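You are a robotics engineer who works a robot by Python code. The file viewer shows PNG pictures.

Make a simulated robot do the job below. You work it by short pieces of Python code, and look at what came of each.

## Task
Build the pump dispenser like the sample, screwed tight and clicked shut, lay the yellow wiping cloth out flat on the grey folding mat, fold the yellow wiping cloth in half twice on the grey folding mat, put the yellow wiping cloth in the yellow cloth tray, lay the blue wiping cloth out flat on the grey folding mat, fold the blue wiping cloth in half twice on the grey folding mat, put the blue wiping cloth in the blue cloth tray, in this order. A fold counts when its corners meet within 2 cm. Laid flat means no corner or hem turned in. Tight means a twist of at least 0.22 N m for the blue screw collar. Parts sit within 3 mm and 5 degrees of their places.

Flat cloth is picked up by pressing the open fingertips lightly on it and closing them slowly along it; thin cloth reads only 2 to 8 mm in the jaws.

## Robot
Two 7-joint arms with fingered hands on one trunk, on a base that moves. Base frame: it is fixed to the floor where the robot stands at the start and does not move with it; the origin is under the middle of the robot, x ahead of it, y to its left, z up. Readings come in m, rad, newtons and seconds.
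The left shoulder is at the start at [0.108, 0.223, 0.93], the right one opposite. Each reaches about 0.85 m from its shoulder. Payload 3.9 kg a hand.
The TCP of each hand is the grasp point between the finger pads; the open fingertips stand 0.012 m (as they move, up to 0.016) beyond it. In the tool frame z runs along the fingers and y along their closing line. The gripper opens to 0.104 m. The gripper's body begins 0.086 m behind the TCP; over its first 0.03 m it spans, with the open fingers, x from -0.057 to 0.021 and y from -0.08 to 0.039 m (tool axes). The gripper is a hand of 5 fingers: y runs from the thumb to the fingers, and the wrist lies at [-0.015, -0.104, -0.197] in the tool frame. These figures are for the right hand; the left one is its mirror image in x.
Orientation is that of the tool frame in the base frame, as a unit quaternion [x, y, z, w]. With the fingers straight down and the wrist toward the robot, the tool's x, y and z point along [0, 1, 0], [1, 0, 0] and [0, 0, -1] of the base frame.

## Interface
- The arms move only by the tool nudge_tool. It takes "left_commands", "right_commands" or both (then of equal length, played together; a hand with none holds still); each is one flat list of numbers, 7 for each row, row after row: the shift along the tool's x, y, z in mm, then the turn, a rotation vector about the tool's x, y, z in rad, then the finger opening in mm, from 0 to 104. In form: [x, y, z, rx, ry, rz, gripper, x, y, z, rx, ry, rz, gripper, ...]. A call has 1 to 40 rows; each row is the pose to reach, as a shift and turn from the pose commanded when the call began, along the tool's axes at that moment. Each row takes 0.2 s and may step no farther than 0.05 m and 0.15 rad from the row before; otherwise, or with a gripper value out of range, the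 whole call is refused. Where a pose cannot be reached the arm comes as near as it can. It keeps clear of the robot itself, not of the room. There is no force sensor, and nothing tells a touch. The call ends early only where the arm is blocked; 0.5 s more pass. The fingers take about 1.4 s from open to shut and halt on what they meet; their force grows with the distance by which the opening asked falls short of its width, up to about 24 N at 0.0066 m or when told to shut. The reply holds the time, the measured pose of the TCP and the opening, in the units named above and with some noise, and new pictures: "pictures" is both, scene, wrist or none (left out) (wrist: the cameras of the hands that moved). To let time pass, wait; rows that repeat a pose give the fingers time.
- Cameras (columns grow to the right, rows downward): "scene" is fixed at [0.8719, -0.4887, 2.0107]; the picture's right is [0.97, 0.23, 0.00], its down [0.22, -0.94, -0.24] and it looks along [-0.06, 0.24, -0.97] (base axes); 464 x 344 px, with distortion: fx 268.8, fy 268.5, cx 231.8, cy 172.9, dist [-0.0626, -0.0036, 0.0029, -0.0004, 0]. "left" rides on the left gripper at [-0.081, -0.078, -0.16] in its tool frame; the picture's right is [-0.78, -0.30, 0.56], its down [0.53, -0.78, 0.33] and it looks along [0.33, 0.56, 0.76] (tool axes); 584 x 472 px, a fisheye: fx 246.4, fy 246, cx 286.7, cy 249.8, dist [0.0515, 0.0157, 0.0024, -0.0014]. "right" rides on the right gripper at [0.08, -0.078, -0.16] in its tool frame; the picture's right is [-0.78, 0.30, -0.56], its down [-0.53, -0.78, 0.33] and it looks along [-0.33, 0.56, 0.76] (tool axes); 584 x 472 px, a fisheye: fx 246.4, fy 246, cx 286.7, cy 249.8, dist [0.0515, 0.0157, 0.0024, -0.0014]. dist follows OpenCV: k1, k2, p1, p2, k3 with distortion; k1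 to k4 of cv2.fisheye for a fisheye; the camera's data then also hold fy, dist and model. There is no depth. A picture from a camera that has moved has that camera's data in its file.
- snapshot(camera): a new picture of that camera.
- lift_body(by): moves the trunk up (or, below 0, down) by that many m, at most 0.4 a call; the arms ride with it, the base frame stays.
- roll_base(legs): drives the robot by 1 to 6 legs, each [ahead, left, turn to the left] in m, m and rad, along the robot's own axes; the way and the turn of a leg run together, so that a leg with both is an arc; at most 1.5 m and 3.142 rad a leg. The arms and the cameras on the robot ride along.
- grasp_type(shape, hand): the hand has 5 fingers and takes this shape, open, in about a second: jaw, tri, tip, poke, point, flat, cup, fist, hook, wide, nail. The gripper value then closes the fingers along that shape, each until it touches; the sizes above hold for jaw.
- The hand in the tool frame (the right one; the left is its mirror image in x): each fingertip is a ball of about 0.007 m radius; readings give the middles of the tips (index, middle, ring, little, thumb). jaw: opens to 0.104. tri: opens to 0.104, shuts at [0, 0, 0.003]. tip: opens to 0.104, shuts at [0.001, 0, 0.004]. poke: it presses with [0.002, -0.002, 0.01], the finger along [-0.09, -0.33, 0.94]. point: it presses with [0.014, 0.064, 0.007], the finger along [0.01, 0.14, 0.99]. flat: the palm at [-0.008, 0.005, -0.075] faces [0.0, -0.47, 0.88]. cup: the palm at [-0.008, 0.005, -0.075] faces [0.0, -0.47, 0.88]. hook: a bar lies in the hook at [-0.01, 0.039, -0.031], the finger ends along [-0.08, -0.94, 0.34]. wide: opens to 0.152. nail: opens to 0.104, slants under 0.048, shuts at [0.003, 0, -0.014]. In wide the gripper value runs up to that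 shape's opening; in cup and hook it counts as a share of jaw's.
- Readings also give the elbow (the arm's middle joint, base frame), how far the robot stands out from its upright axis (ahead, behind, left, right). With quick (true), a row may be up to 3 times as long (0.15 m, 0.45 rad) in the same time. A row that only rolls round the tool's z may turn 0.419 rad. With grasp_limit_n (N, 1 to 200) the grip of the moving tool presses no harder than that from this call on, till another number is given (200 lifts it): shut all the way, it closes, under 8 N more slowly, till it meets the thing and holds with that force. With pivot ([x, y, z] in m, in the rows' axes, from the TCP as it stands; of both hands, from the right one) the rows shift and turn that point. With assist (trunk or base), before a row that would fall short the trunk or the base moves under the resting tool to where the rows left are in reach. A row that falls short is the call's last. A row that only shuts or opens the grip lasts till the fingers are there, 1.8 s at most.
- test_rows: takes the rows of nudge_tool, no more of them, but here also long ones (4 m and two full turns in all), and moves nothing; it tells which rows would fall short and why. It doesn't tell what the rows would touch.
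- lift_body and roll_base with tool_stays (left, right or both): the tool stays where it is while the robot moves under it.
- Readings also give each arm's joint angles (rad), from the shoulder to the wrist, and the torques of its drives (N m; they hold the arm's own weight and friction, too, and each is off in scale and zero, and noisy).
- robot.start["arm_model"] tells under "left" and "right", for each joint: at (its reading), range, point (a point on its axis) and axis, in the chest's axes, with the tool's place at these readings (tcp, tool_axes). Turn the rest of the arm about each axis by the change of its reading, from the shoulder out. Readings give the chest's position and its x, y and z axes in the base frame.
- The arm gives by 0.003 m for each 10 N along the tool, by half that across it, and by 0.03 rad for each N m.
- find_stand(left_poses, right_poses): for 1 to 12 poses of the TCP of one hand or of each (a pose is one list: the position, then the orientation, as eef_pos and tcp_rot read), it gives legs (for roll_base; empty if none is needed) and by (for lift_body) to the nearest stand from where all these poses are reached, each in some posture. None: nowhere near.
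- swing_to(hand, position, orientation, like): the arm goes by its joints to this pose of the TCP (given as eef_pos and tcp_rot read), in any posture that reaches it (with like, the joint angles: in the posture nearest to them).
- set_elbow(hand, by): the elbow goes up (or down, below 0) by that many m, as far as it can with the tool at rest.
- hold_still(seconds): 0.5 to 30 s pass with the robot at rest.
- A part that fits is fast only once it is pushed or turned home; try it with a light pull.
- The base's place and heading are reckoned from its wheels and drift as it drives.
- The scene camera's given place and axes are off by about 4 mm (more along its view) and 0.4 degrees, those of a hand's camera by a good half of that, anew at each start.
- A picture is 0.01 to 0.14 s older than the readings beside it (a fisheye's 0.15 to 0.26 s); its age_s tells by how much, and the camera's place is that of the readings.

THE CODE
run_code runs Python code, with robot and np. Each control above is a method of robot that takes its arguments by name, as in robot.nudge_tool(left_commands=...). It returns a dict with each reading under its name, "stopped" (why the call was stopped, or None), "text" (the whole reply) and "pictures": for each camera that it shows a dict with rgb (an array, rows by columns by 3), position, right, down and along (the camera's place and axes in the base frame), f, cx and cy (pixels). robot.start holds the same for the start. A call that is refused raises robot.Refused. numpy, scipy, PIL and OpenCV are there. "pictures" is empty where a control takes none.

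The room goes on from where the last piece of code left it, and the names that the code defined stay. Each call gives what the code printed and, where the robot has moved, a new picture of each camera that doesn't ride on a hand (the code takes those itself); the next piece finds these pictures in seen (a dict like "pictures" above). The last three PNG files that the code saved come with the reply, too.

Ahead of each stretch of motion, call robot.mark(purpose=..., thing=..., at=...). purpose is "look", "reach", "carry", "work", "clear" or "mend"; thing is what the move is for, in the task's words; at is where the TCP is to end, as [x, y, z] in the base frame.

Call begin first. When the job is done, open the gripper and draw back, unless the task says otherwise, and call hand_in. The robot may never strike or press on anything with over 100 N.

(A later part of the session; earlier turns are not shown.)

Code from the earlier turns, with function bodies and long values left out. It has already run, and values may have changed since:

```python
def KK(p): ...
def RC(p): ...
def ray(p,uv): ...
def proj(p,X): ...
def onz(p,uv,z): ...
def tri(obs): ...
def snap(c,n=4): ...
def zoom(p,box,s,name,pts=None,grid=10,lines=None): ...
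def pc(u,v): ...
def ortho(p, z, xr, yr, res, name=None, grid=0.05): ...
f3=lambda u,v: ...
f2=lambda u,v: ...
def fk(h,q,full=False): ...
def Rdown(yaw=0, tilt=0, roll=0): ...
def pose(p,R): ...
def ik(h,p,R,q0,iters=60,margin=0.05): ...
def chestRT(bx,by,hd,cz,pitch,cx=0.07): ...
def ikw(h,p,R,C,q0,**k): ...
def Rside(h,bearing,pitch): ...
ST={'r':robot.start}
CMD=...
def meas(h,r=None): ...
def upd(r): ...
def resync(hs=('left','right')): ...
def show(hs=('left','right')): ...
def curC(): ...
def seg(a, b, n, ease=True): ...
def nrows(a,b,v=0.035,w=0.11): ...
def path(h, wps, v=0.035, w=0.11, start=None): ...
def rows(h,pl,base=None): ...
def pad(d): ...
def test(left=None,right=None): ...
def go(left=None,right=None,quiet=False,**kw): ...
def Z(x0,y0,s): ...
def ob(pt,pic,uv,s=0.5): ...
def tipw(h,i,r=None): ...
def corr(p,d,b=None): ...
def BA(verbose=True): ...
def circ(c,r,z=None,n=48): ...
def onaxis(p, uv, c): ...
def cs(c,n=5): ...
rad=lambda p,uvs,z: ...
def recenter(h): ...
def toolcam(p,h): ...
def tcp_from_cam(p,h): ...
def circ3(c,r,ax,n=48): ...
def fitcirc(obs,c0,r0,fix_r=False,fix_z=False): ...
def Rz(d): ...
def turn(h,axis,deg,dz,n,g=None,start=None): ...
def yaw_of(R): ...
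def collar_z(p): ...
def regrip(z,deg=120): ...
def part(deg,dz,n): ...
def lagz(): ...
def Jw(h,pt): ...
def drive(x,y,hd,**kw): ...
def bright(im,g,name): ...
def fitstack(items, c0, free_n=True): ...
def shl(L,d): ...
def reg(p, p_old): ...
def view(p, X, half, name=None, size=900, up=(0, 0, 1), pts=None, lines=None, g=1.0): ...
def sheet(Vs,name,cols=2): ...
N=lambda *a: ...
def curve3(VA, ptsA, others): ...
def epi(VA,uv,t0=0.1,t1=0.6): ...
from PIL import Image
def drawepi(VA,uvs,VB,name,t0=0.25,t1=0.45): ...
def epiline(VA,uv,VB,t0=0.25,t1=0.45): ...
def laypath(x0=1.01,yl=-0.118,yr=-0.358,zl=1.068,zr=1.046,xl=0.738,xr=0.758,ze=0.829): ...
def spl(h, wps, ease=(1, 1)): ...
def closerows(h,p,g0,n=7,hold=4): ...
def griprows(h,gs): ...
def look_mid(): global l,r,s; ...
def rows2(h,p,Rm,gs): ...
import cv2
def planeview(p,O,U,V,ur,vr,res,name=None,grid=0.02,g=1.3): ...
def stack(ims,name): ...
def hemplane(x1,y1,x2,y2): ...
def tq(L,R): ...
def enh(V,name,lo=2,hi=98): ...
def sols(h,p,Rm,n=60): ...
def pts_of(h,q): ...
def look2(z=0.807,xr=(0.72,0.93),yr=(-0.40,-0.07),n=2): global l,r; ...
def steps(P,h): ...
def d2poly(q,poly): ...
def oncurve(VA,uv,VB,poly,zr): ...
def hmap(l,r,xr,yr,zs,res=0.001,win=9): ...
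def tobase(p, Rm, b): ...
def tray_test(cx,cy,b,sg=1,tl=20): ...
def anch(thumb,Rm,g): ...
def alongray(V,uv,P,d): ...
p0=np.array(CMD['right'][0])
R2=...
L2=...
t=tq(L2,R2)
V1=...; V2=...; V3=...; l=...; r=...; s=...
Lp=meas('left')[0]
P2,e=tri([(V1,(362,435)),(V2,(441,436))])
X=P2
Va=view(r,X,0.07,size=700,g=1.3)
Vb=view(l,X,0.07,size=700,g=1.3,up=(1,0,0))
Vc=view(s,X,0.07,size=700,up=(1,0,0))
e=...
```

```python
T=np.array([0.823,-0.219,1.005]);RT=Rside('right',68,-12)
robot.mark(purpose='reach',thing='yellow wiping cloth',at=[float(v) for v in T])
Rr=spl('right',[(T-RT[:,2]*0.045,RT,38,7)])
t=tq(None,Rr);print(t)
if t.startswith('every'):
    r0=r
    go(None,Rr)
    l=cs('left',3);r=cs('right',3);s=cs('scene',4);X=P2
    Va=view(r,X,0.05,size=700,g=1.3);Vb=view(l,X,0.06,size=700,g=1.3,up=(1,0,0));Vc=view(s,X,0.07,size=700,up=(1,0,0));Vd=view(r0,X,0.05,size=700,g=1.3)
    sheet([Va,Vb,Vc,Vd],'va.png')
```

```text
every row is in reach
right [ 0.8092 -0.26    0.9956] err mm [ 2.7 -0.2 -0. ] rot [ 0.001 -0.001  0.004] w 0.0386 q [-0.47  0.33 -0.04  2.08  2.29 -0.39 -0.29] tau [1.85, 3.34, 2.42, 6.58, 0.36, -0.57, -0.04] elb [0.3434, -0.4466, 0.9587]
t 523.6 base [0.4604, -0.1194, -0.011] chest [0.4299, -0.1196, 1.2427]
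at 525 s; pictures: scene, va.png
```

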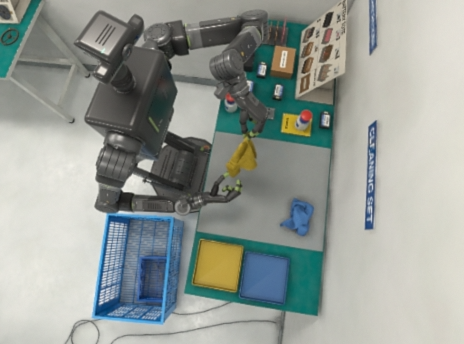

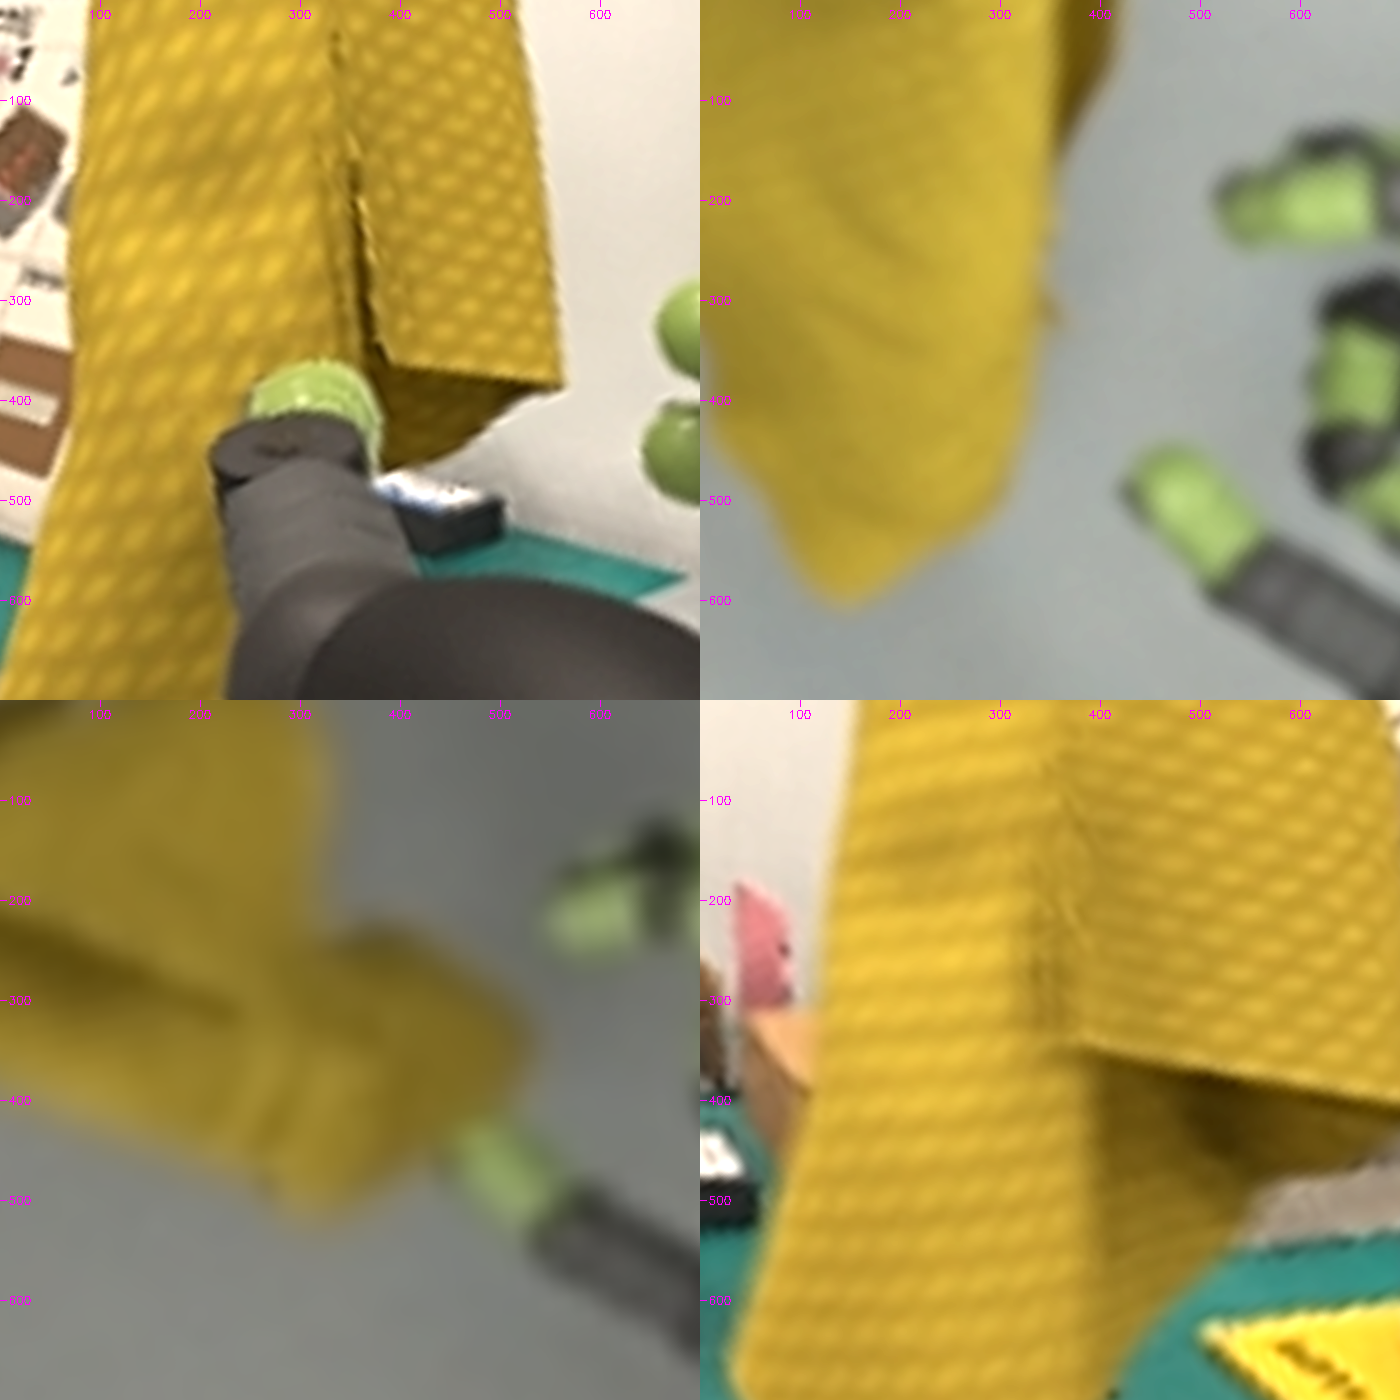

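```python
print(tri([(Va,(388,362)),(Vb,(360,328))]));print(tri([(Va,(388,362)),(Vd,(385,340))]));print(r['position'],r0['position'])
print(proj(Vb,np.array([tipw('right',4),tipw('right',0)])))
print(tri([(Va,(563,387)),(Vd,(740,415))]))
```

```text
(array([ 0.8141, -0.2269,  0.9972]), [array([-3.2,  0.7]), array([ 1.7, -2.1])])
(array([ 0.8139, -0.2276,  0.9993]), [array([ -1. , -12.6]), array([-0.2, 12.7])])
[ 0.6704 -0.3938  1.042 ] [ 0.7303 -0.5199  1.068 ]
[[478.5493 493.5938]
 [596.7521 209.9972]]
(array([ 0.8834, -0.1978,  0.9786]), [array([0.2, 2.1]), array([-0. , -2.4])])
at 525 s; pictures: none, as the robot has not moved
```

```python
T=np.array([0.8245,-0.2225,1.007])-[0.002,0,0]
Rr=spl('right',[(T+RT[:,2]*0.003,RT,38,4),(T+RT[:,2]*0.002,RT,22,2),(T,RT,8,2)]);Rr+=rows2('right',T,RT,[0])
go(None,Rr,grasp_limit_n=8,quiet=True)
Rr=spl('right',[(T+[0,-0.05,0.02],Rside('right',76,-5),0,4)])
go(None,Rr,grasp_limit_n=8)
l=cs('left',3);r=cs('right',3);X=meas('right')[0]
Va=view(r,X,0.07,size=700,g=1.3);Vb=view(l,X,0.10,size=700,g=1.3,up=(1,0,0))
sheet([Va,Vb],'va.png')
```

```text
right [ 0.822  -0.2733  1.0273] err mm [-0.5 -0.8  0.3] rot [-0.001 -0.005 -0.001] w 0.0 q [-0.37  0.7  -0.11  2.15  2.33 -0.25 -0.1 ] tau [2.95, 6.47, 4.6, 5.79, 0.25, -0.18, -0.03] elb [0.394, -0.5496, 1.0019]
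t 530.8 base [0.4604, -0.1194, -0.011] chest [0.4302, -0.121, 1.2436]
at 532 s; pictures: scene, va.png
```

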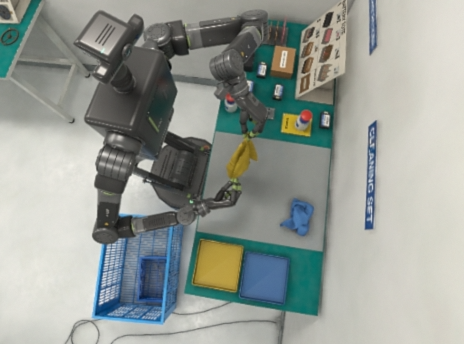

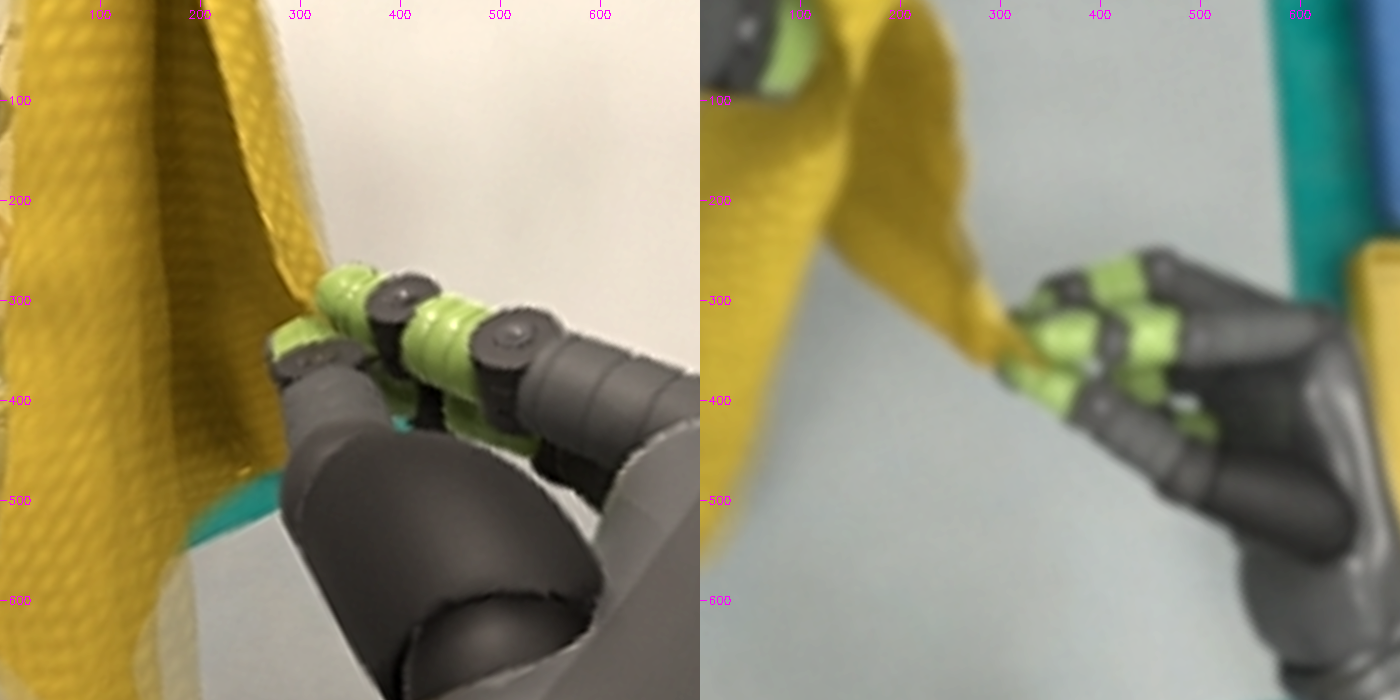

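```python
a=ortho(l,0.802,(0.62,0.76),(-0.45,0.05),0.0004,None,0.02);b=ortho(cs('scene',6),0.802,(0.62,0.76),(-0.45,0.05),0.0004,None,0.02)
Image.fromarray(np.vstack([a,b])).save('va.png')
print(CMD['left'][0],CMD['right'][0],ST['r']['robot stands out'] if 'robot stands out' in ST['r'] else list(ST['r'].keys()))
```

```text
[ 0.84  -0.165  1.225] [ 0.8225 -0.2725  1.027 ] ['stopped', 'text', 'clock', 'left_eef_pos', 'left_tcp_rot', 'left_width', 'left_shape', 'left_fingertips', 'left_joint angles', 'left_joint torques', 'left_elbow', 'right_eef_pos', 'right_tcp_rot', 'right_width', 'right_shape', 'right_fingertips', 'right_joint angles', 'right_joint torques', 'right_elbow', "right joints allow a turn about the tool's z of", 'trunk travel left (down, up)', 'robot x, y, heading', 'stands out', 'chest position', 'chest axes', 'pictures']
at 535 s; pictures: va.png
```

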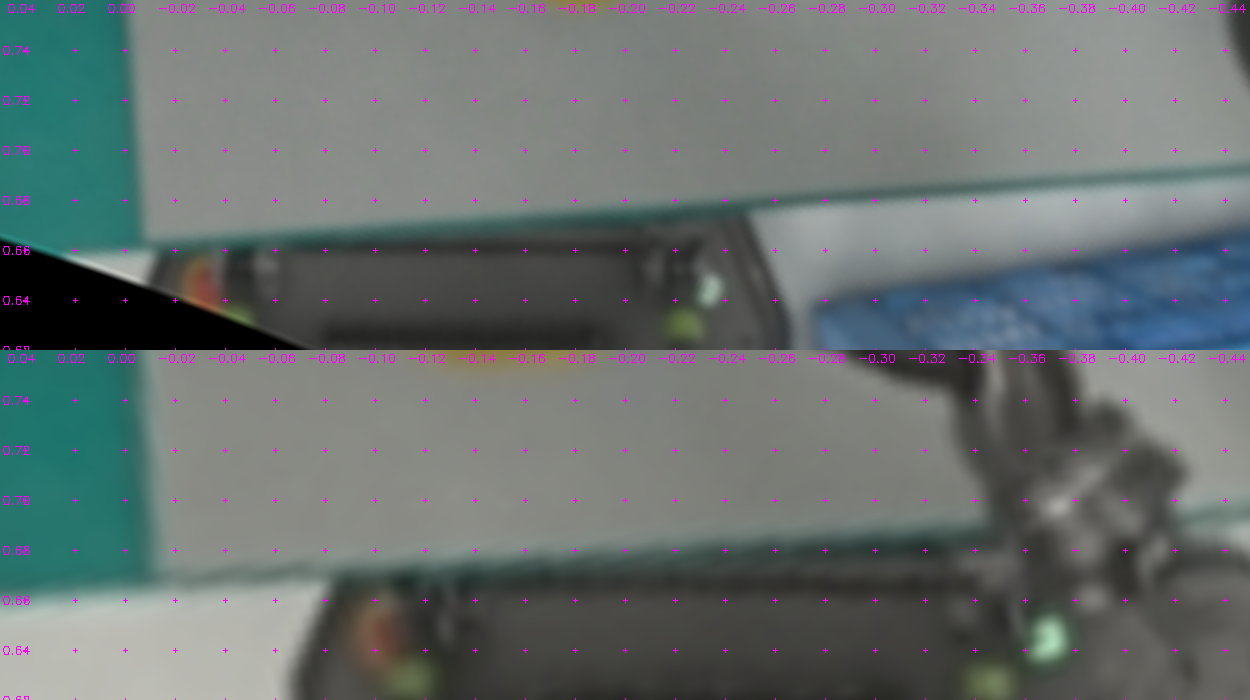

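```python
print(ST['r']['stands out'],ST['r']['trunk travel left (down, up)'])
EB=3.8;eu=np.array([np.cos(np.radians(EB)),np.sin(np.radians(EB)),0]);ev=np.array([-eu[1],eu[0],0])
def bench(u,v,z): return np.array([0.661,0,0])+u*eu+v*ev+[0,0,z]
def slay(rho,sg,vc,W=0.245,rn=35,rf=15,un=-0.011,T=25):
    far,near=('left','right') if rho<0 else ('right','left');yaw=EB+90*rho;out={}
    for h,u,ro in ((far,un+W,rho*rf),(near,un,-rho*rn)):
        v0=vc-sg*0.067;tl=-rho*sg
        out[h]=[(bench(u,v0+sg*s,z),Rdown(yaw,tl*t,ro)) for s,z,t in ((0.15,1.085,0),(0.09,1.045,0),(-0.03,0.92,0),(0.07,0.89,T*.6),(0.118,0.826,T))]
    return out
def trial(rho,sg,vc,b,**k):
    S=slay(rho,sg,vc,**k);out={}
    bx,by,bh=ST['r']['robot x, y, heading']
    mid=tobase((S['left'][0][0]+S['right'][0][0])/2,np.eye(3),b)[0];rel=EB+90*rho-b[2]
    for h,sn in (('left',1),('right',-1)):
        w=[(np.array([0.82,-0.22,1.13])+[0,sn*0.122,0],Rdown(0,0,-sn*30),0,6)]
        w+=[((np.array([0.82,-0.22,1.13])+mid)/2+Rz(rel/2)@[0,sn*0.122,0],Rdown(rel/2,0,-sn*28),0,6)]
        w+=[(*tobase(p,Rm,b),0,n) for (p,Rm),n in zip(S[h],(6,3,6,5,5))]
        out[h]=spl(h,w)
    return tq(out['left'],out['right'])
for rho,sg,vc,b in ((-1,-1,-0.17,(0.46,-0.12,0)),(-1,-1,-0.17,(0.40,-0.12,-20)),(-1,-1,-0.17,(0.38,-0.05,-30)),(-1,-1,-0.20,(0.38,-0.0,-40)),(-1,1,-0.20,(0.38,-0.0,-40)),(-1,1,-0.20,(0.38,-0.05,-25)),(1,1,-0.14,(0.38,-0.14,25)),(1,1,-0.12,(0.38,-0.15,40)),(1,-1,-0.12,(0.38,-0.15,35))):
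    print(rho,sg,vc,b,trial(rho,sg,vc,b)[:190])
```

```text
[0.428, 0.329, 0.419, 0.511] [-0.357, 0.034]
-1 -1 -0.17 (0.46, -0.12, 0) right hand would fall short: row 8, 9, 10, 11, 12, 13, 14, 15, 16, 17, 18, 19, 20, 21, 22, 23, 24, 25, 26, 27, 28, 29, 30, 31, 32, 33, 34, 35, 36, 37 (row 8: joint 2, 4, 5 at its end (1 is a
-1 -1 -0.17 (0.4, -0.12, -20) right hand would fall short: row 8, 9, 10, 11, 12, 13, 14, 15, 16, 17, 18, 19, 20, 21, 22, 23, 24, 25, 26, 27, 28, 29, 30, 31, 32, 33, 34, 35, 36, 37 (row 8: joint 2, 5 at its end (1 is at t
-1 -1 -0.17 (0.38, -0.05, -30) right hand would fall short: row 9, 10, 11, 12, 13, 14, 15, 16, 17, 18, 19, 20, 21, 22, 23, 24, 25, 26, 27, 28, 29, 30, 31, 32, 33, 34, 35, 36 (row 9: joint 4 at its end (1 is at the shoulde
-1 -1 -0.2 (0.38, -0.0, -40) right hand would fall short: row 22, 23, 24, 25, 26, 27, 28, 29 (row 22: joint 6, 7 at its end (1 is at the shoulder); short by 0.017 m and 0.0 rad; another posture of the arm reaches the la
-1 1 -0.2 (0.38, -0.0, -40) right hand would fall short: row 9, 10, 11, 12, 13, 14, 15, 16, 17, 18, 19, 20, 21, 22, 23, 24, 25, 26 (row 9: joint 4 at its end (1 is at the shoulder); short by 0.019 m and 0.052 rad; anot
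-1 1 -0.2 (0.38, -0.05, -25) right hand would fall short: row 8, 9, 10, 11, 12, 13, 14, 15, 16, 17, 18, 19, 20, 21, 22, 23, 24, 25, 26, 27, 28, 29, 30, 31, 32, 33, 34, 35, 36, 37 (row 8: joint 2, 5 at its end (1 is at t
1 1 -0.14 (0.38, -0.14, 25) left hand would fall short: row 14, 15, 16, 17, 18, 19, 20, 21, 22, 23, 24, 25, 26, 27, 28, 29, 30, 31, 32, 33, 34, 35, 36, 37 (row 14: joint 6, 7 at its end (1 is at the shoulder); short by
1 1 -0.12 (0.38, -0.15, 40) left hand would fall short: row 15, 16, 17, 18, 19, 20, 21, 22, 23, 24, 25, 26, 27, 28, 29, 30, 31, 32, 33, 34, 35, 36, 37 (row 15: joint 6, 7 at its end (1 is at the shoulder); short by 0.0
1 -1 -0.12 (0.38, -0.15, 35) left hand would fall short: row 13, 14, 15, 16, 17, 18, 19, 20, 21, 22, 23, 24, 25, 26, 27, 28, 29, 30, 31, 32, 33, 34, 35, 36, 37 (row 13: joint 6, 7 at its end (1 is at the shoulder); shor
at 538 s; pictures: scene
```

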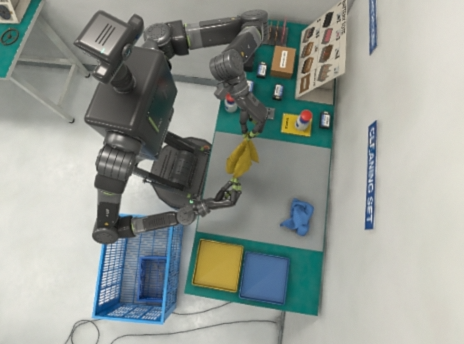

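```python
import re
def short(t):
    if t.startswith('every'): return 'OK'
    m=re.match(r'(\w+) hand would fall short: row ([\d, ]+) \((.*?);',t)
    return '%s n=%d from %s %s'%(m.group(1),len(m.group(2).split(',')),m.group(2).split(',')[0],m.group(3)[:50]) if m else t[:100]
for sg in (-1,1):
  for vc,b in ((-0.20,(0.36,-0.05,-40)),(-0.20,(0.38,-0.0,-50)),(-0.20,(0.42,0.03,-50)),(-0.20,(0.42,0.06,-60)),(-0.24,(0.40,-0.0,-45)),(-0.24,(0.44,0.0,-55))):
    for rn in (20,45):
        print(sg,vc,b,rn,short(trial(-1,sg,vc,b,rn=rn)))
```

```text
-1 -0.2 (0.36, -0.05, -40) 20 right n=5 from 11 row 11: joint 4 at its end (1 is at the shoulder)
-1 -0.2 (0.36, -0.05, -40) 45 right n=11 from 11 row 11: joint 4 at its end (1 is at the shoulder)
-1 -0.2 (0.38, -0.0, -50) 20 OK
-1 -0.2 (0.38, -0.0, -50) 45 right n=4 from 25 row 25: the arm would meet the robot's body
-1 -0.2 (0.42, 0.03, -50) 20 OK
-1 -0.2 (0.42, 0.03, -50) 45 right n=4 from 25 row 25: the arm would meet the robot's body
-1 -0.2 (0.42, 0.06, -60) 20 OK
-1 -0.2 (0.42, 0.06, -60) 45 right n=1 from 27 row 27: the arm would meet the robot's body
-1 -0.24 (0.4, -0.0, -45) 20 OK
-1 -0.24 (0.4, -0.0, -45) 45 OK
-1 -0.24 (0.44, 0.0, -55) 20 OK
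-1 -0.24 (0.44, 0.0, -55) 45 right n=4 from 25 row 25: the arm would meet the robot's body
1 -0.2 (0.36, -0.05, -40) 20 right n=30 from 8 row 8: joint 2, 5 at its end (1 is at the shoulder
1 -0.2 (0.36, -0.05, -40) 45 right n=30 from 8 row 8: joint 2, 5 at its end (1 is at the shoulder
1 -0.2 (0.38, -0.0, -50) 20 right n=17 from 9 row 9: joint 4 at its end (1 is at the shoulder)
1 -0.2 (0.38, -0.0, -50) 45 right n=17 from 9 row 9: joint 4 at its end (1 is at the shoulder)
1 -0.2 (0.42, 0.03, -50) 20 right n=19 from 9 row 9: joint 4 at its end (1 is at the shoulder)
1 -0.2 (0.42, 0.03, -50) 45 right n=19 from 9 row 9: joint 4 at its end (1 is at the shoulder)
1 -0.2 (0.42, 0.06, -60) 20 right n=13 from 9 row 9: joint 4 at its end (1 is at the shoulder)
1 -0.2 (0.42, 0.06, -60) 45 right n=15 from 9 row 9: joint 4 at its end (1 is at the shoulder)
1 -0.24 (0.4, -0.0, -45) 20 right n=17 from 9 row 9: joint 4 at its end (1 is at the shoulder)
1 -0.24 (0.4, -0.0, -45) 45 right n=17 from 9 row 9: joint 4 at its end (1 is at the shoulder)
1 -0.24 (0.44, 0.0, -55) 20 right n=18 from 9 row 9: joint 4 at its end (1 is at the shoulder)
1 -0.24 (0.44, 0.0, -55) 45 right n=18 from 9 row 9: joint 4 at its end (1 is at the shoulder)
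at 541 s; pictures: scene
```

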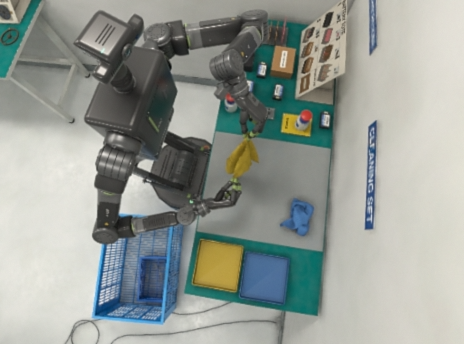

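```python
def fold2(vc,ro=24,t0=60,t1=-25,hw=0.052):
    out={}
    for h,sn in (('left',1),('right',-1)):
        out[h]=[(bench(u,vc+sn*hw,z),Rdown(EB,t,-sn*ro)) for u,z,t in ((-0.05,0.80,t0),(-0.012,0.805,t0),(0.03,0.88,35),(0.11,0.925,5),(0.19,0.89,-15),(0.228,0.828,t1))]
    return out
def trial2(vc,b,**k):
    S=fold2(vc,**k);out={}
    for h,sn in (('left',1),('right',-1)):
        w=[(np.array([0.82,-0.20,1.0])+[0,sn*0.122,0],Rdown(0,20,-sn*24),0,6)]
        w+=[(*tobase(p,Rm,b),0,n) for (p,Rm),n in zip(S[h],(8,2,5,5,5,5))]
        out[h]=spl(h,w)
    return tq(out['left'],out['right'])
for vc in (-0.20,-0.23):
  for b in ((0.26,-0.15,0),(0.30,-0.15,0),(0.34,-0.15,0),(0.38,-0.14,0),(0.34,-0.15,-8)):
    print(vc,b,short(trial2(vc,b)),'|',short(trial2(vc,b,t0=45)))
```

```text
-0.2 (0.26, -0.15, 0) left n=3 from 5 row 5: joint 4 at its end (1 is at the shoulder) | left n=3 from 5 row 5: joint 4 at its end (1 is at the shoulder)
-0.2 (0.3, -0.15, 0) OK | OK
-0.2 (0.34, -0.15, 0) OK | OK
-0.2 (0.38, -0.14, 0) OK | OK
-0.2 (0.34, -0.15, -8) OK | OK
-0.23 (0.26, -0.15, 0) left n=3 from 5 row 5: joint 4 at its end (1 is at the shoulder) | left n=3 from 5 row 5: joint 4 at its end (1 is at the shoulder)
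-0.23 (0.3, -0.15, 0) OK | OK
-0.23 (0.34, -0.15, 0) OK | OK
-0.23 (0.38, -0.14, 0) OK | OK
-0.23 (0.34, -0.15, -8) OK | OK
at 541 s; pictures: scene
```

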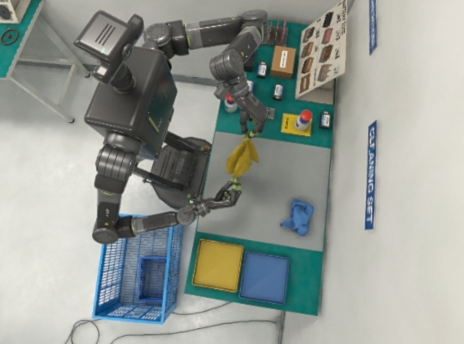

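```python
robot.mark(purpose='work',thing='yellow wiping cloth',at=[0.79,-0.31,1.135])
mid=np.array([0.84,-0.20,1.135]);rel=-22;hv=Rz(rel)@np.array([0,0.1205,0])
L=spl('left',[(mid+Rz(rel/2)@[0,0.085,0.07],Rdown(-12,0,-25),0,7),(mid+hv,Rdown(rel,0,-17),0,7)])
Rr=spl('right',[(mid+Rz(rel/2)@[0,-0.098,-0.065],Rdown(-15,0,62),0,7),(mid-hv,Rdown(rel,0,28),0,7)])
print(np.round([np.linalg.norm(a[0]-b[0]) for a,b in zip(L,Rr)],3))
print(steps(L,'left'),steps(Rr,'right'));t=tq(L,Rr);print(t)
if t.startswith('every'):
    go(L,Rr,grasp_limit_n=9)
    l=cs('left',2);r=cs('right',2);s=cs('scene',4);X=mid+[0,0,-0.11]
    Va=view(r,X,0.22,size=750,g=1.2);Vb=view(l,X,0.22,size=750,g=1.3);Vc=view(s,X,0.22,size=750,up=(1,0,0))
    sheet([Va,Vb,Vc],'va.png')
```

```text
[0.226 0.226 0.226 0.226 0.227 0.227 0.227 0.226 0.225 0.225 0.227 0.232 0.237 0.241]
(np.float64(0.014516013560766915), 0.03191433901130185) (np.float64(0.012601129426518403), 0.08649917815101694)
right hand would fall short: row 9, 10, 11, 12, 13, 14 (row 9: joint 4 at its end (1 is at the shoulder); short by 0.01 m and 0.07 rad; the last pose is in reach with the trunk moved by -0.1 m; with assist the robot looks for a place from which the rows are in reach)
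at 541 s; pictures: scene
```

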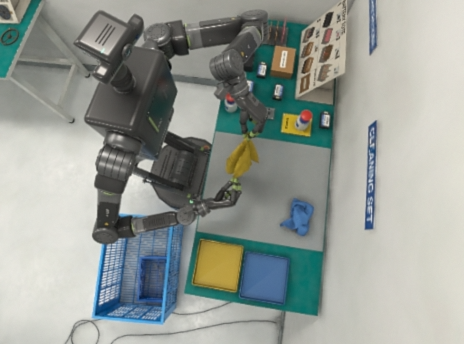

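```python
for mid in (np.array([0.87,-0.18,1.115]),np.array([0.89,-0.16,1.11])):
    rel=-22;hv=Rz(rel)@np.array([0,0.1205,0])
    L=spl('left',[(mid+Rz(rel/2)@[-0.01,0.085,0.07],Rdown(-12,0,-25),0,7),(mid+hv,Rdown(rel,0,-17),0,7)])
    Rr=spl('right',[(mid+Rz(rel/2)@[-0.01,-0.098,-0.065],Rdown(-15,0,62),0,7),(mid-hv,Rdown(rel,0,28),0,7)])
    t=tq(L,Rr);print(t)
    if t.startswith('every'): break
print(np.round([np.linalg.norm(a[0]-b[0]) for a,b in zip(L,Rr)],3))
if t.startswith('every'):
    go(L,Rr,grasp_limit_n=9)
    l=cs('left',2);r=cs('right',2);s=cs('scene',4);X=mid+[0,0,-0.11]
    Va=view(r,X,0.22,size=750,g=1.2);Vb=view(l,X,0.22,size=750,g=1.3);Vc=view(s,X,0.22,size=750,up=(1,0,0))
    sheet([Va,Vb,Vc],'va.png')
```

```text
right hand would fall short: row 11, 12, 13, 14 (row 11: joint 4 at its end (1 is at the shoulder); short by 0.013 m and 0.087 rad; the last pose is in reach with the trunk moved by -0.1 m; with assist the robot looks for a place from which the rows are in reach)
every row is in reach
[0.226 0.226 0.226 0.227 0.228 0.228 0.227 0.225 0.224 0.224 0.226 0.231 0.237 0.241]
left [ 0.9344 -0.0491  1.1122] err mm [-0.7 -0.8  2.2] rot [-0.007  0.004  0.008] w 0.0002 q [ 1.34  0.73 -1.09  1.9   1.25 -1.27  0.85] tau [14.84, 1.14, 7.29, 1.36, -0.31, 0.87, 0.06] elb [0.7249, 0.3032, 1.1919]
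right [ 0.845  -0.2705  1.1101] err mm [0.1 1.2 0.1] rot [ 0.    -0.001 -0.002] w 0.0 q [ 0.78  0.7  -0.49  2.49  0.75 -1.9   1.56] tau [10.35, 3.74, 4.85, 1.51, -0.58, 0.54, 0.08] elb [0.6584, -0.5486, 1.0741]
t 546.0 base [0.4604, -0.1194, -0.011] chest [0.4304, -0.1192, 1.2434]
at 546 s; pictures: scene, va.png
```

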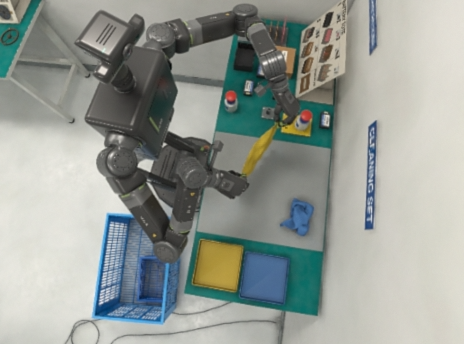

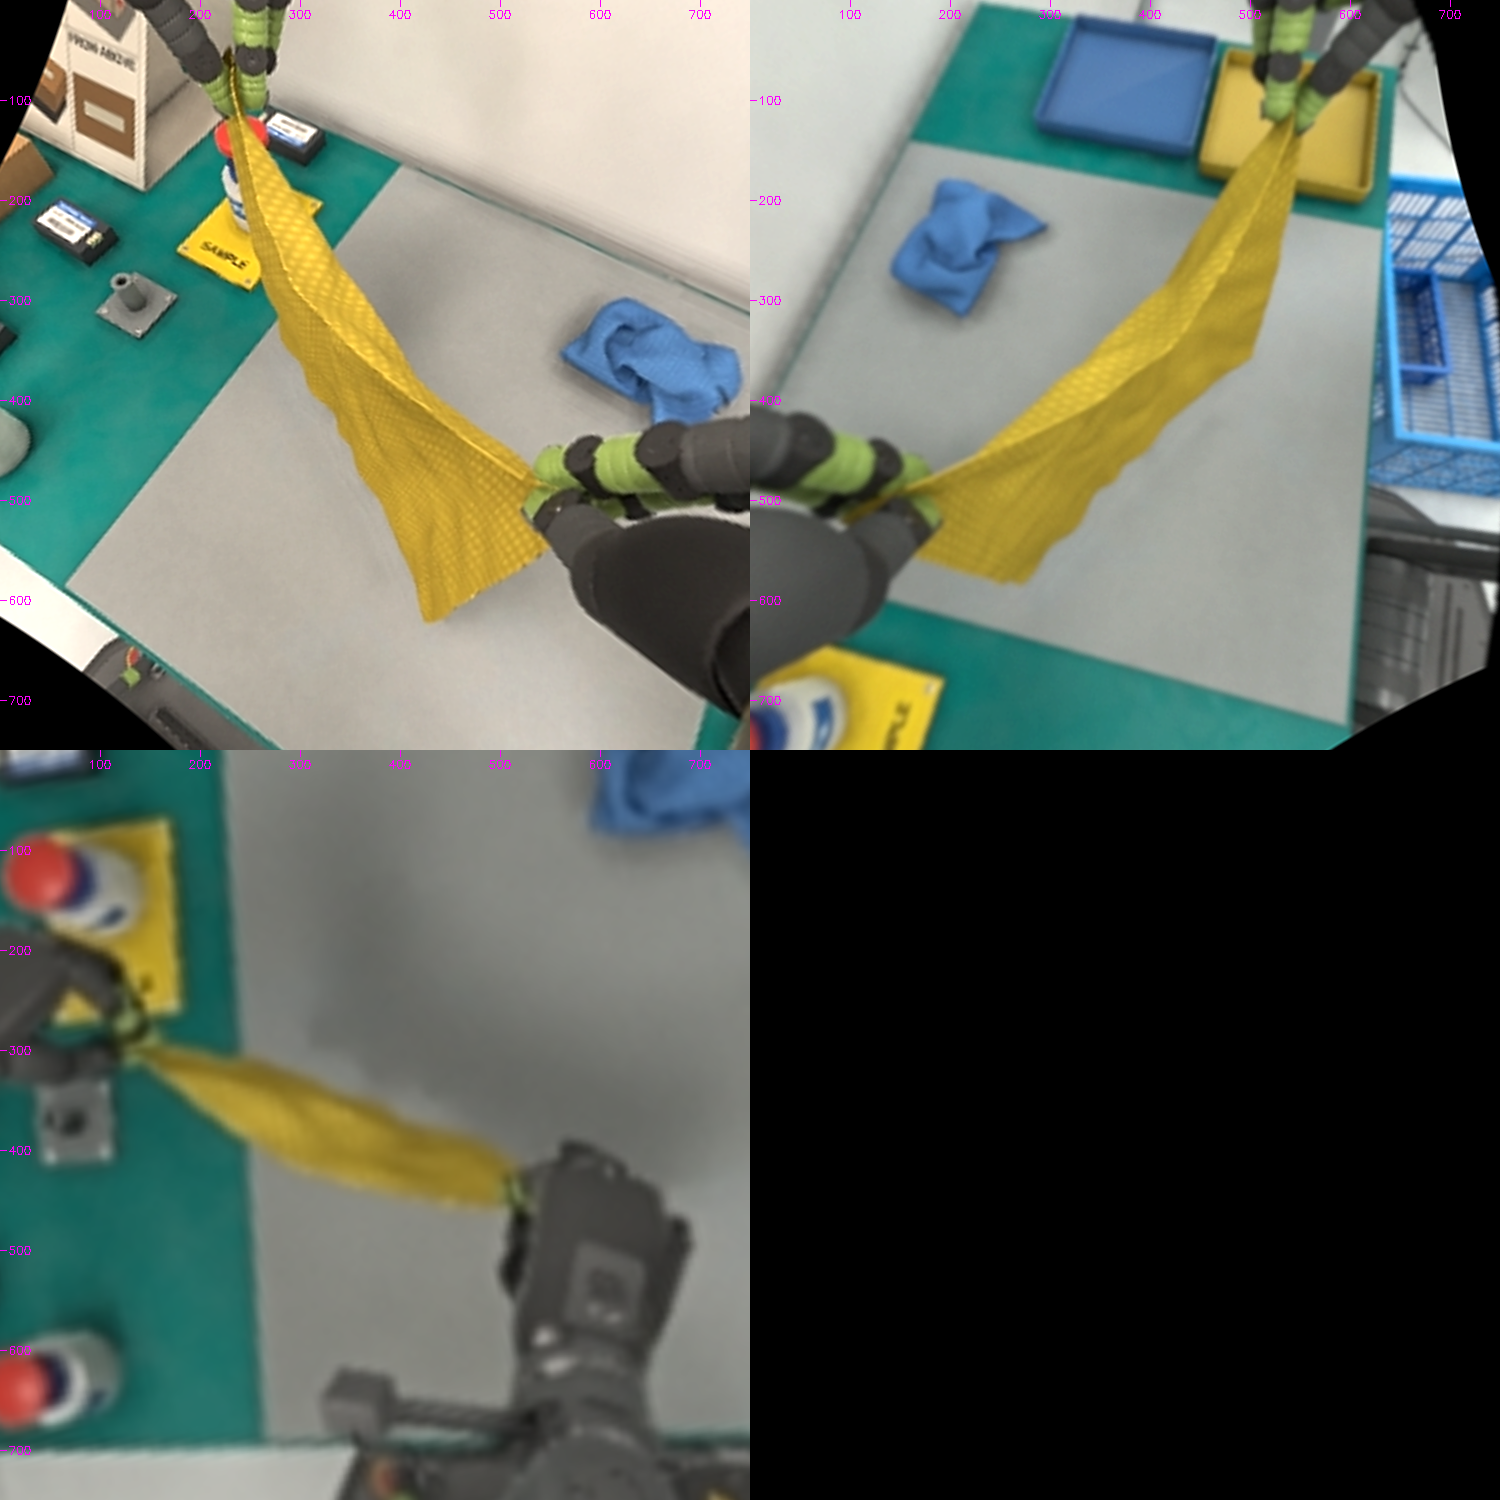

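```python
robot.mark(purpose='carry',thing='yellow wiping cloth',at=[float(v) for v in bench(-0.011,-0.305,1.085)])
drive(0.40,0.0,-47)
VC=-0.21
S=slay(-1,-1,VC,W=0.245,rn=27,rf=15,un=-0.012)
L=spl('left',[(S['left'][0][0],S['left'][0][1],0,8)]);Rr=spl('right',[(S['right'][0][0],S['right'][0][1],0,8)])
print(np.round([np.linalg.norm(a[0]-b[0]) for a,b in zip(L,Rr)],3))
LL=spl('left',[(p,Rm,0,n) for (p,Rm),n in zip(S['left'],(8,3,6,5,5))]);RR=spl('right',[(p,Rm,0,n) for (p,Rm),n in zip(S['right'],(8,3,6,5,5))])
print(steps(L,'left'),steps(Rr,'right'));t=tq(LL,RR);print(t)
if t.startswith('every'):
    go(L,Rr,grasp_limit_n=9)
    l=cs('left',2);r=cs('right',2);s=cs('scene',4);X=(meas('left')[0]+meas('right')[0])/2+[0,0,-0.15]
    Va=view(r,X,0.22,size=750,g=1.2);Vb=view(l,X,0.22,size=750,g=1.3);Vc=view(s,X,0.25,size=750,up=(1,0,0))
    sheet([Va,Vb,Vc],'va.png')
```

```text
left [ 0.7827 -0.2939  1.1112] err mm [0. 0. 0.] rot [0. 0. 0.] w 0.0002 q [ 1.34  0.73 -1.09  1.91  1.25 -1.26  0.84] tau [13.95, 1.46, 7.23, 1.03, -0.3, 0.93, 0.05] elb [0.8905, 0.1031, 1.1945]
right [ 0.5612 -0.3834  1.1091] err mm [0. 0. 0.] rot [0. 0. 0.] w 0.0 q [ 0.78  0.7  -0.49  2.49  0.75 -1.9   1.56] tau [10.47, 4.82, 5.02, 0.89, -0.67, 0.7, 0.01] elb [0.234, -0.4479, 1.0731]
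t 548.9 base [0.396, -0.0048, -0.801] chest [0.3802, 0.0159, 1.2443]
[0.239 0.238 0.238 0.239 0.24  0.242 0.244 0.245]
(np.float64(0.022229092285663016), 0.04134595393651239) (np.float64(0.023611065682780128), 0.04099268721103947)
right hand would fall short: row 14, 15, 16, 17, 18 (row 14: joint 6, 7 at its end (1 is at the shoulder); short by 0.032 m and 0.0 rad; another posture of the arm reaches the last pose; with assist the robot looks for a place from which the rows are in reach)
at 549 s; pictures: scene
```

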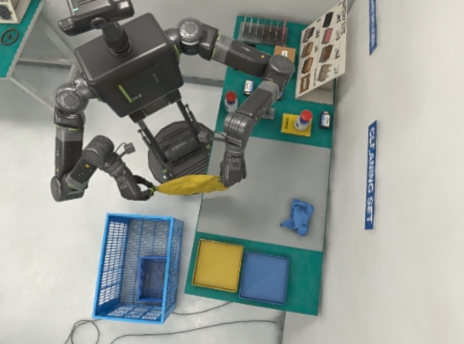

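```python
def slay2(vc,W=0.245,rn=27,rf=15,un=-0.012,T=25,t1=0,yr=0):
    out={}
    for h,u,ro in (('left',un+W,-rf),('right',un,rn)):
        v0=vc+0.067;dy=yr if h=='right' else 0
        out[h]=[(bench(u,v0-s,z),Rdown(EB-90+dy*k,-t,ro)) for s,z,t,k in ((0.15,1.085,0,.3),(0.09,1.045,t1*.3,.6),(-0.03,0.92,t1,1),(0.07,0.89,max(T*.6,t1),.5),(0.118,0.826,T,0))]
    return out
def chk(S):
    return short(tq(*[spl(h,[(p,Rm,0,n) for (p,Rm),n in zip(S[h],(8,3,6,5,5))]) for h in ('left','right')]))
for vc in (-0.21,-0.235):
    for k in (dict(),dict(t1=10),dict(t1=20),dict(rn=15),dict(rn=38),dict(yr=10),dict(yr=10,t1=10)):
        print(vc,k,chk(slay2(vc,**k)))
```

```text
-0.21 {} right n=5 from 14 row 14: joint 6, 7 at its end (1 is at the shoulde
-0.21 {'t1': 10} OK
-0.21 {'t1': 20} OK
-0.21 {'rn': 15} OK
-0.21 {'rn': 38} right n=6 from 13 row 13: joint 6, 7 at its end (1 is at the shoulde
-0.21 {'yr': 10} OK
-0.21 {'yr': 10, 't1': 10} OK
-0.235 {} right n=3 from 15 row 15: joint 6, 7 at its end (1 is at the shoulde
-0.235 {'t1': 10} OK
-0.235 {'t1': 20} OK
-0.235 {'rn': 15} OK
-0.235 {'rn': 38} right n=5 from 14 row 14: joint 6, 7 at its end (1 is at the shoulde
-0.235 {'yr': 10} OK
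-0.235 {'yr': 10, 't1': 10} OK
at 550 s; pictures: scene
```

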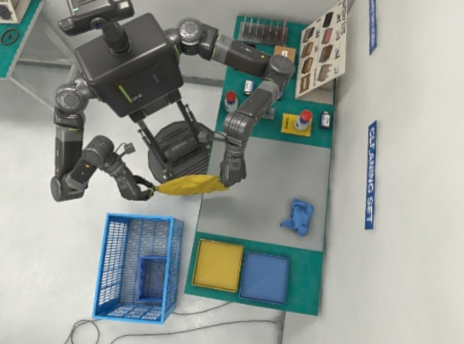

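```python
S=slay2(-0.21,t1=10,yr=5)
L=spl('left',[(S['left'][0][0]+[0,0,0.005],S['left'][0][1],0,8)]);Rr=spl('right',[(S['right'][0][0]+[0,0,0.005],S['right'][0][1],0,8)])
go(L,Rr,grasp_limit_n=9)
l=cs('left',3);r=cs('right',3);s=cs('scene',4)
def edgeview(name='va.png',ur=(0.60,1.0),yr=(-0.48,0.03),z=0.802,res=0.0006):
    ims=[]
    for p in (l,r):
        im=ortho(p,z,ur,yr,res,None,0.05)
        a=[(int((yr[1]-y)/res),int((ur[1]-(0.661-0.0664*y))/res)) for y in yr];cv2.line(im,a[0],a[1],(255,0,0),1);ims.append(im)
    Image.fromarray(np.hstack(ims)).save(name)
edgeview()
X=(meas('left')[0]+meas('right')[0])/2+[0,0,-0.15]
view(s,X,0.25,'vb.png',size=750,up=(1,0,0));
```

```text
left [ 0.9145 -0.2773  1.0887] err mm [ 1.6 -0.4 -1.3] rot [-0.003 -0.001  0.003] w 0.0002 q [ 1.31  0.74 -1.02  1.4   1.61 -1.27 -0.06] tau [16.17, 2.48, 7.01, 2.39, 0.31, 0.84, 0.12] elb [0.8904, 0.1123, 1.1883]
right [ 0.6694 -0.2953  1.0892] err mm [ 1.  -2.1 -0.8] rot [-0.005  0.004 -0.003] w 0.0 q [ 1.46  0.33 -1.4   2.24  0.79 -2.02  2.49] tau [13.53, 0.36, 6.84, 0.31, -0.63, -0.26, 0.11] elb [0.4035, -0.4538, 1.2103]
t 552.5 base [0.396, -0.0047, -0.801] chest [0.3818, 0.0154, 1.2424]
at 553 s; pictures: scene, va.png, vb.png
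```

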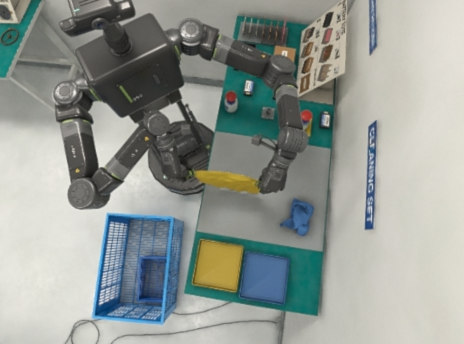

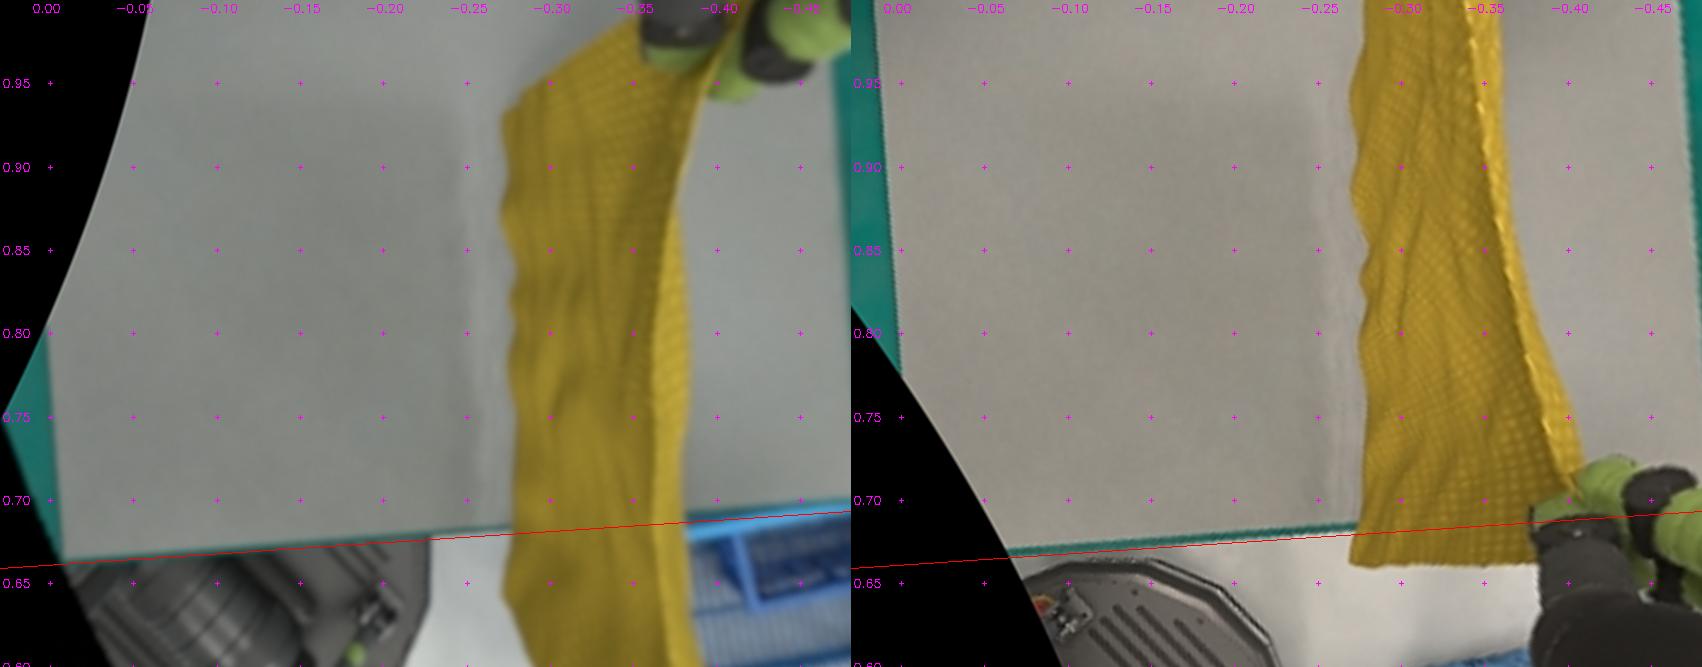

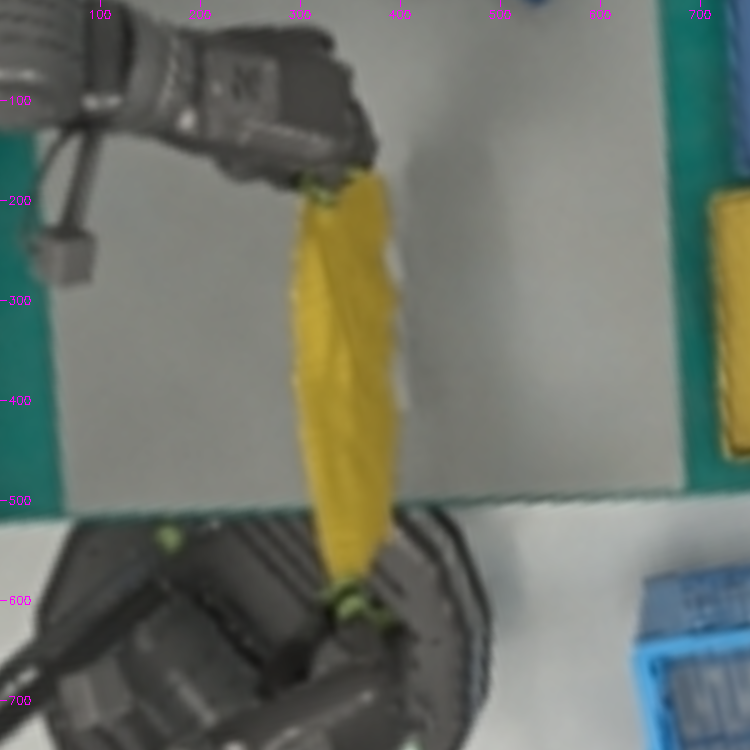

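```python
robot.mark(purpose='work',thing='yellow wiping cloth',at=[float(v) for v in bench(-0.016,-0.11,0.92)])
UN=-0.016;W=0.245;V0=-0.21+0.067
def sp(h,s,z,t,yr=0,du=0):
    return (bench((UN+W if h=='left' else UN)+du,V0-s,z+(0.001 if h=='left' else 0)),Rdown(EB-90+(yr if h=='right' else 0),-t,-15 if h=='left' else 27))
wp=((0.165,1.067,0,2,3),(0.125,1.058,2,3,3),(0.08,1.032,4,4,3),(0.02,0.977,8,5,4),(-0.033,0.922,10,5,4))
L=spl('left',[(*sp('left',*w[:4]),0,w[4]) for w in wp]);Rr=spl('right',[(*sp('right',*w[:4]),0,w[4]) for w in wp])
print(steps(L,'left'),steps(Rr,'right'));t=tq(L,Rr);print(t)
if t.startswith('every'):
    go(L,Rr,grasp_limit_n=9)
    l=cs('left',3);r=cs('right',3);s=cs('scene',5)
    ortho(s,0.805,(0.60,0.98),(-0.38,0.0),0.0005,'va.png',grid=0.02)
    X=[0.79,-0.18,0.84]
    Va=view(r,X,0.2,size=750,g=1.2);Vb=view(l,X,0.2,size=750,g=1.3);sheet([Va,Vb],'vb.png')
```

```text
(np.float64(0.023293556799790303), 0.0174532925199433) (np.float64(0.023293556799790303), 0.017990227213913114)
every row is in reach
left [ 0.8972 -0.0951  0.9228] err mm [ 0.4 -0.5 -0.2] rot [-0.001  0.007 -0.004] w 0.0002 q [ 0.88  1.16 -1.05  1.73  1.64 -1.07 -0.2 ] tau [11.03, 6.57, 7.19, 2.06, 0.32, 0.52, 0.09] elb [0.8612, 0.2649, 1.1602]
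right [ 0.6544 -0.1126  0.9238] err mm [ 2.1 -1.8  1.8] rot [-0.005  0.001 -0.007] w 0.0 q [ 1.12 -0.05 -1.81  2.13  0.52 -1.98  2.89] tau [11.43, -1.45, 6.17, 2.88, -0.5, -0.32, 0.06] elb [0.4753, -0.3499, 1.0985]
t 557.7 base [0.396, -0.0047, -0.801] chest [0.3806, 0.0168, 1.2449]
at 559 s; pictures: scene, va.png, vb.png
```

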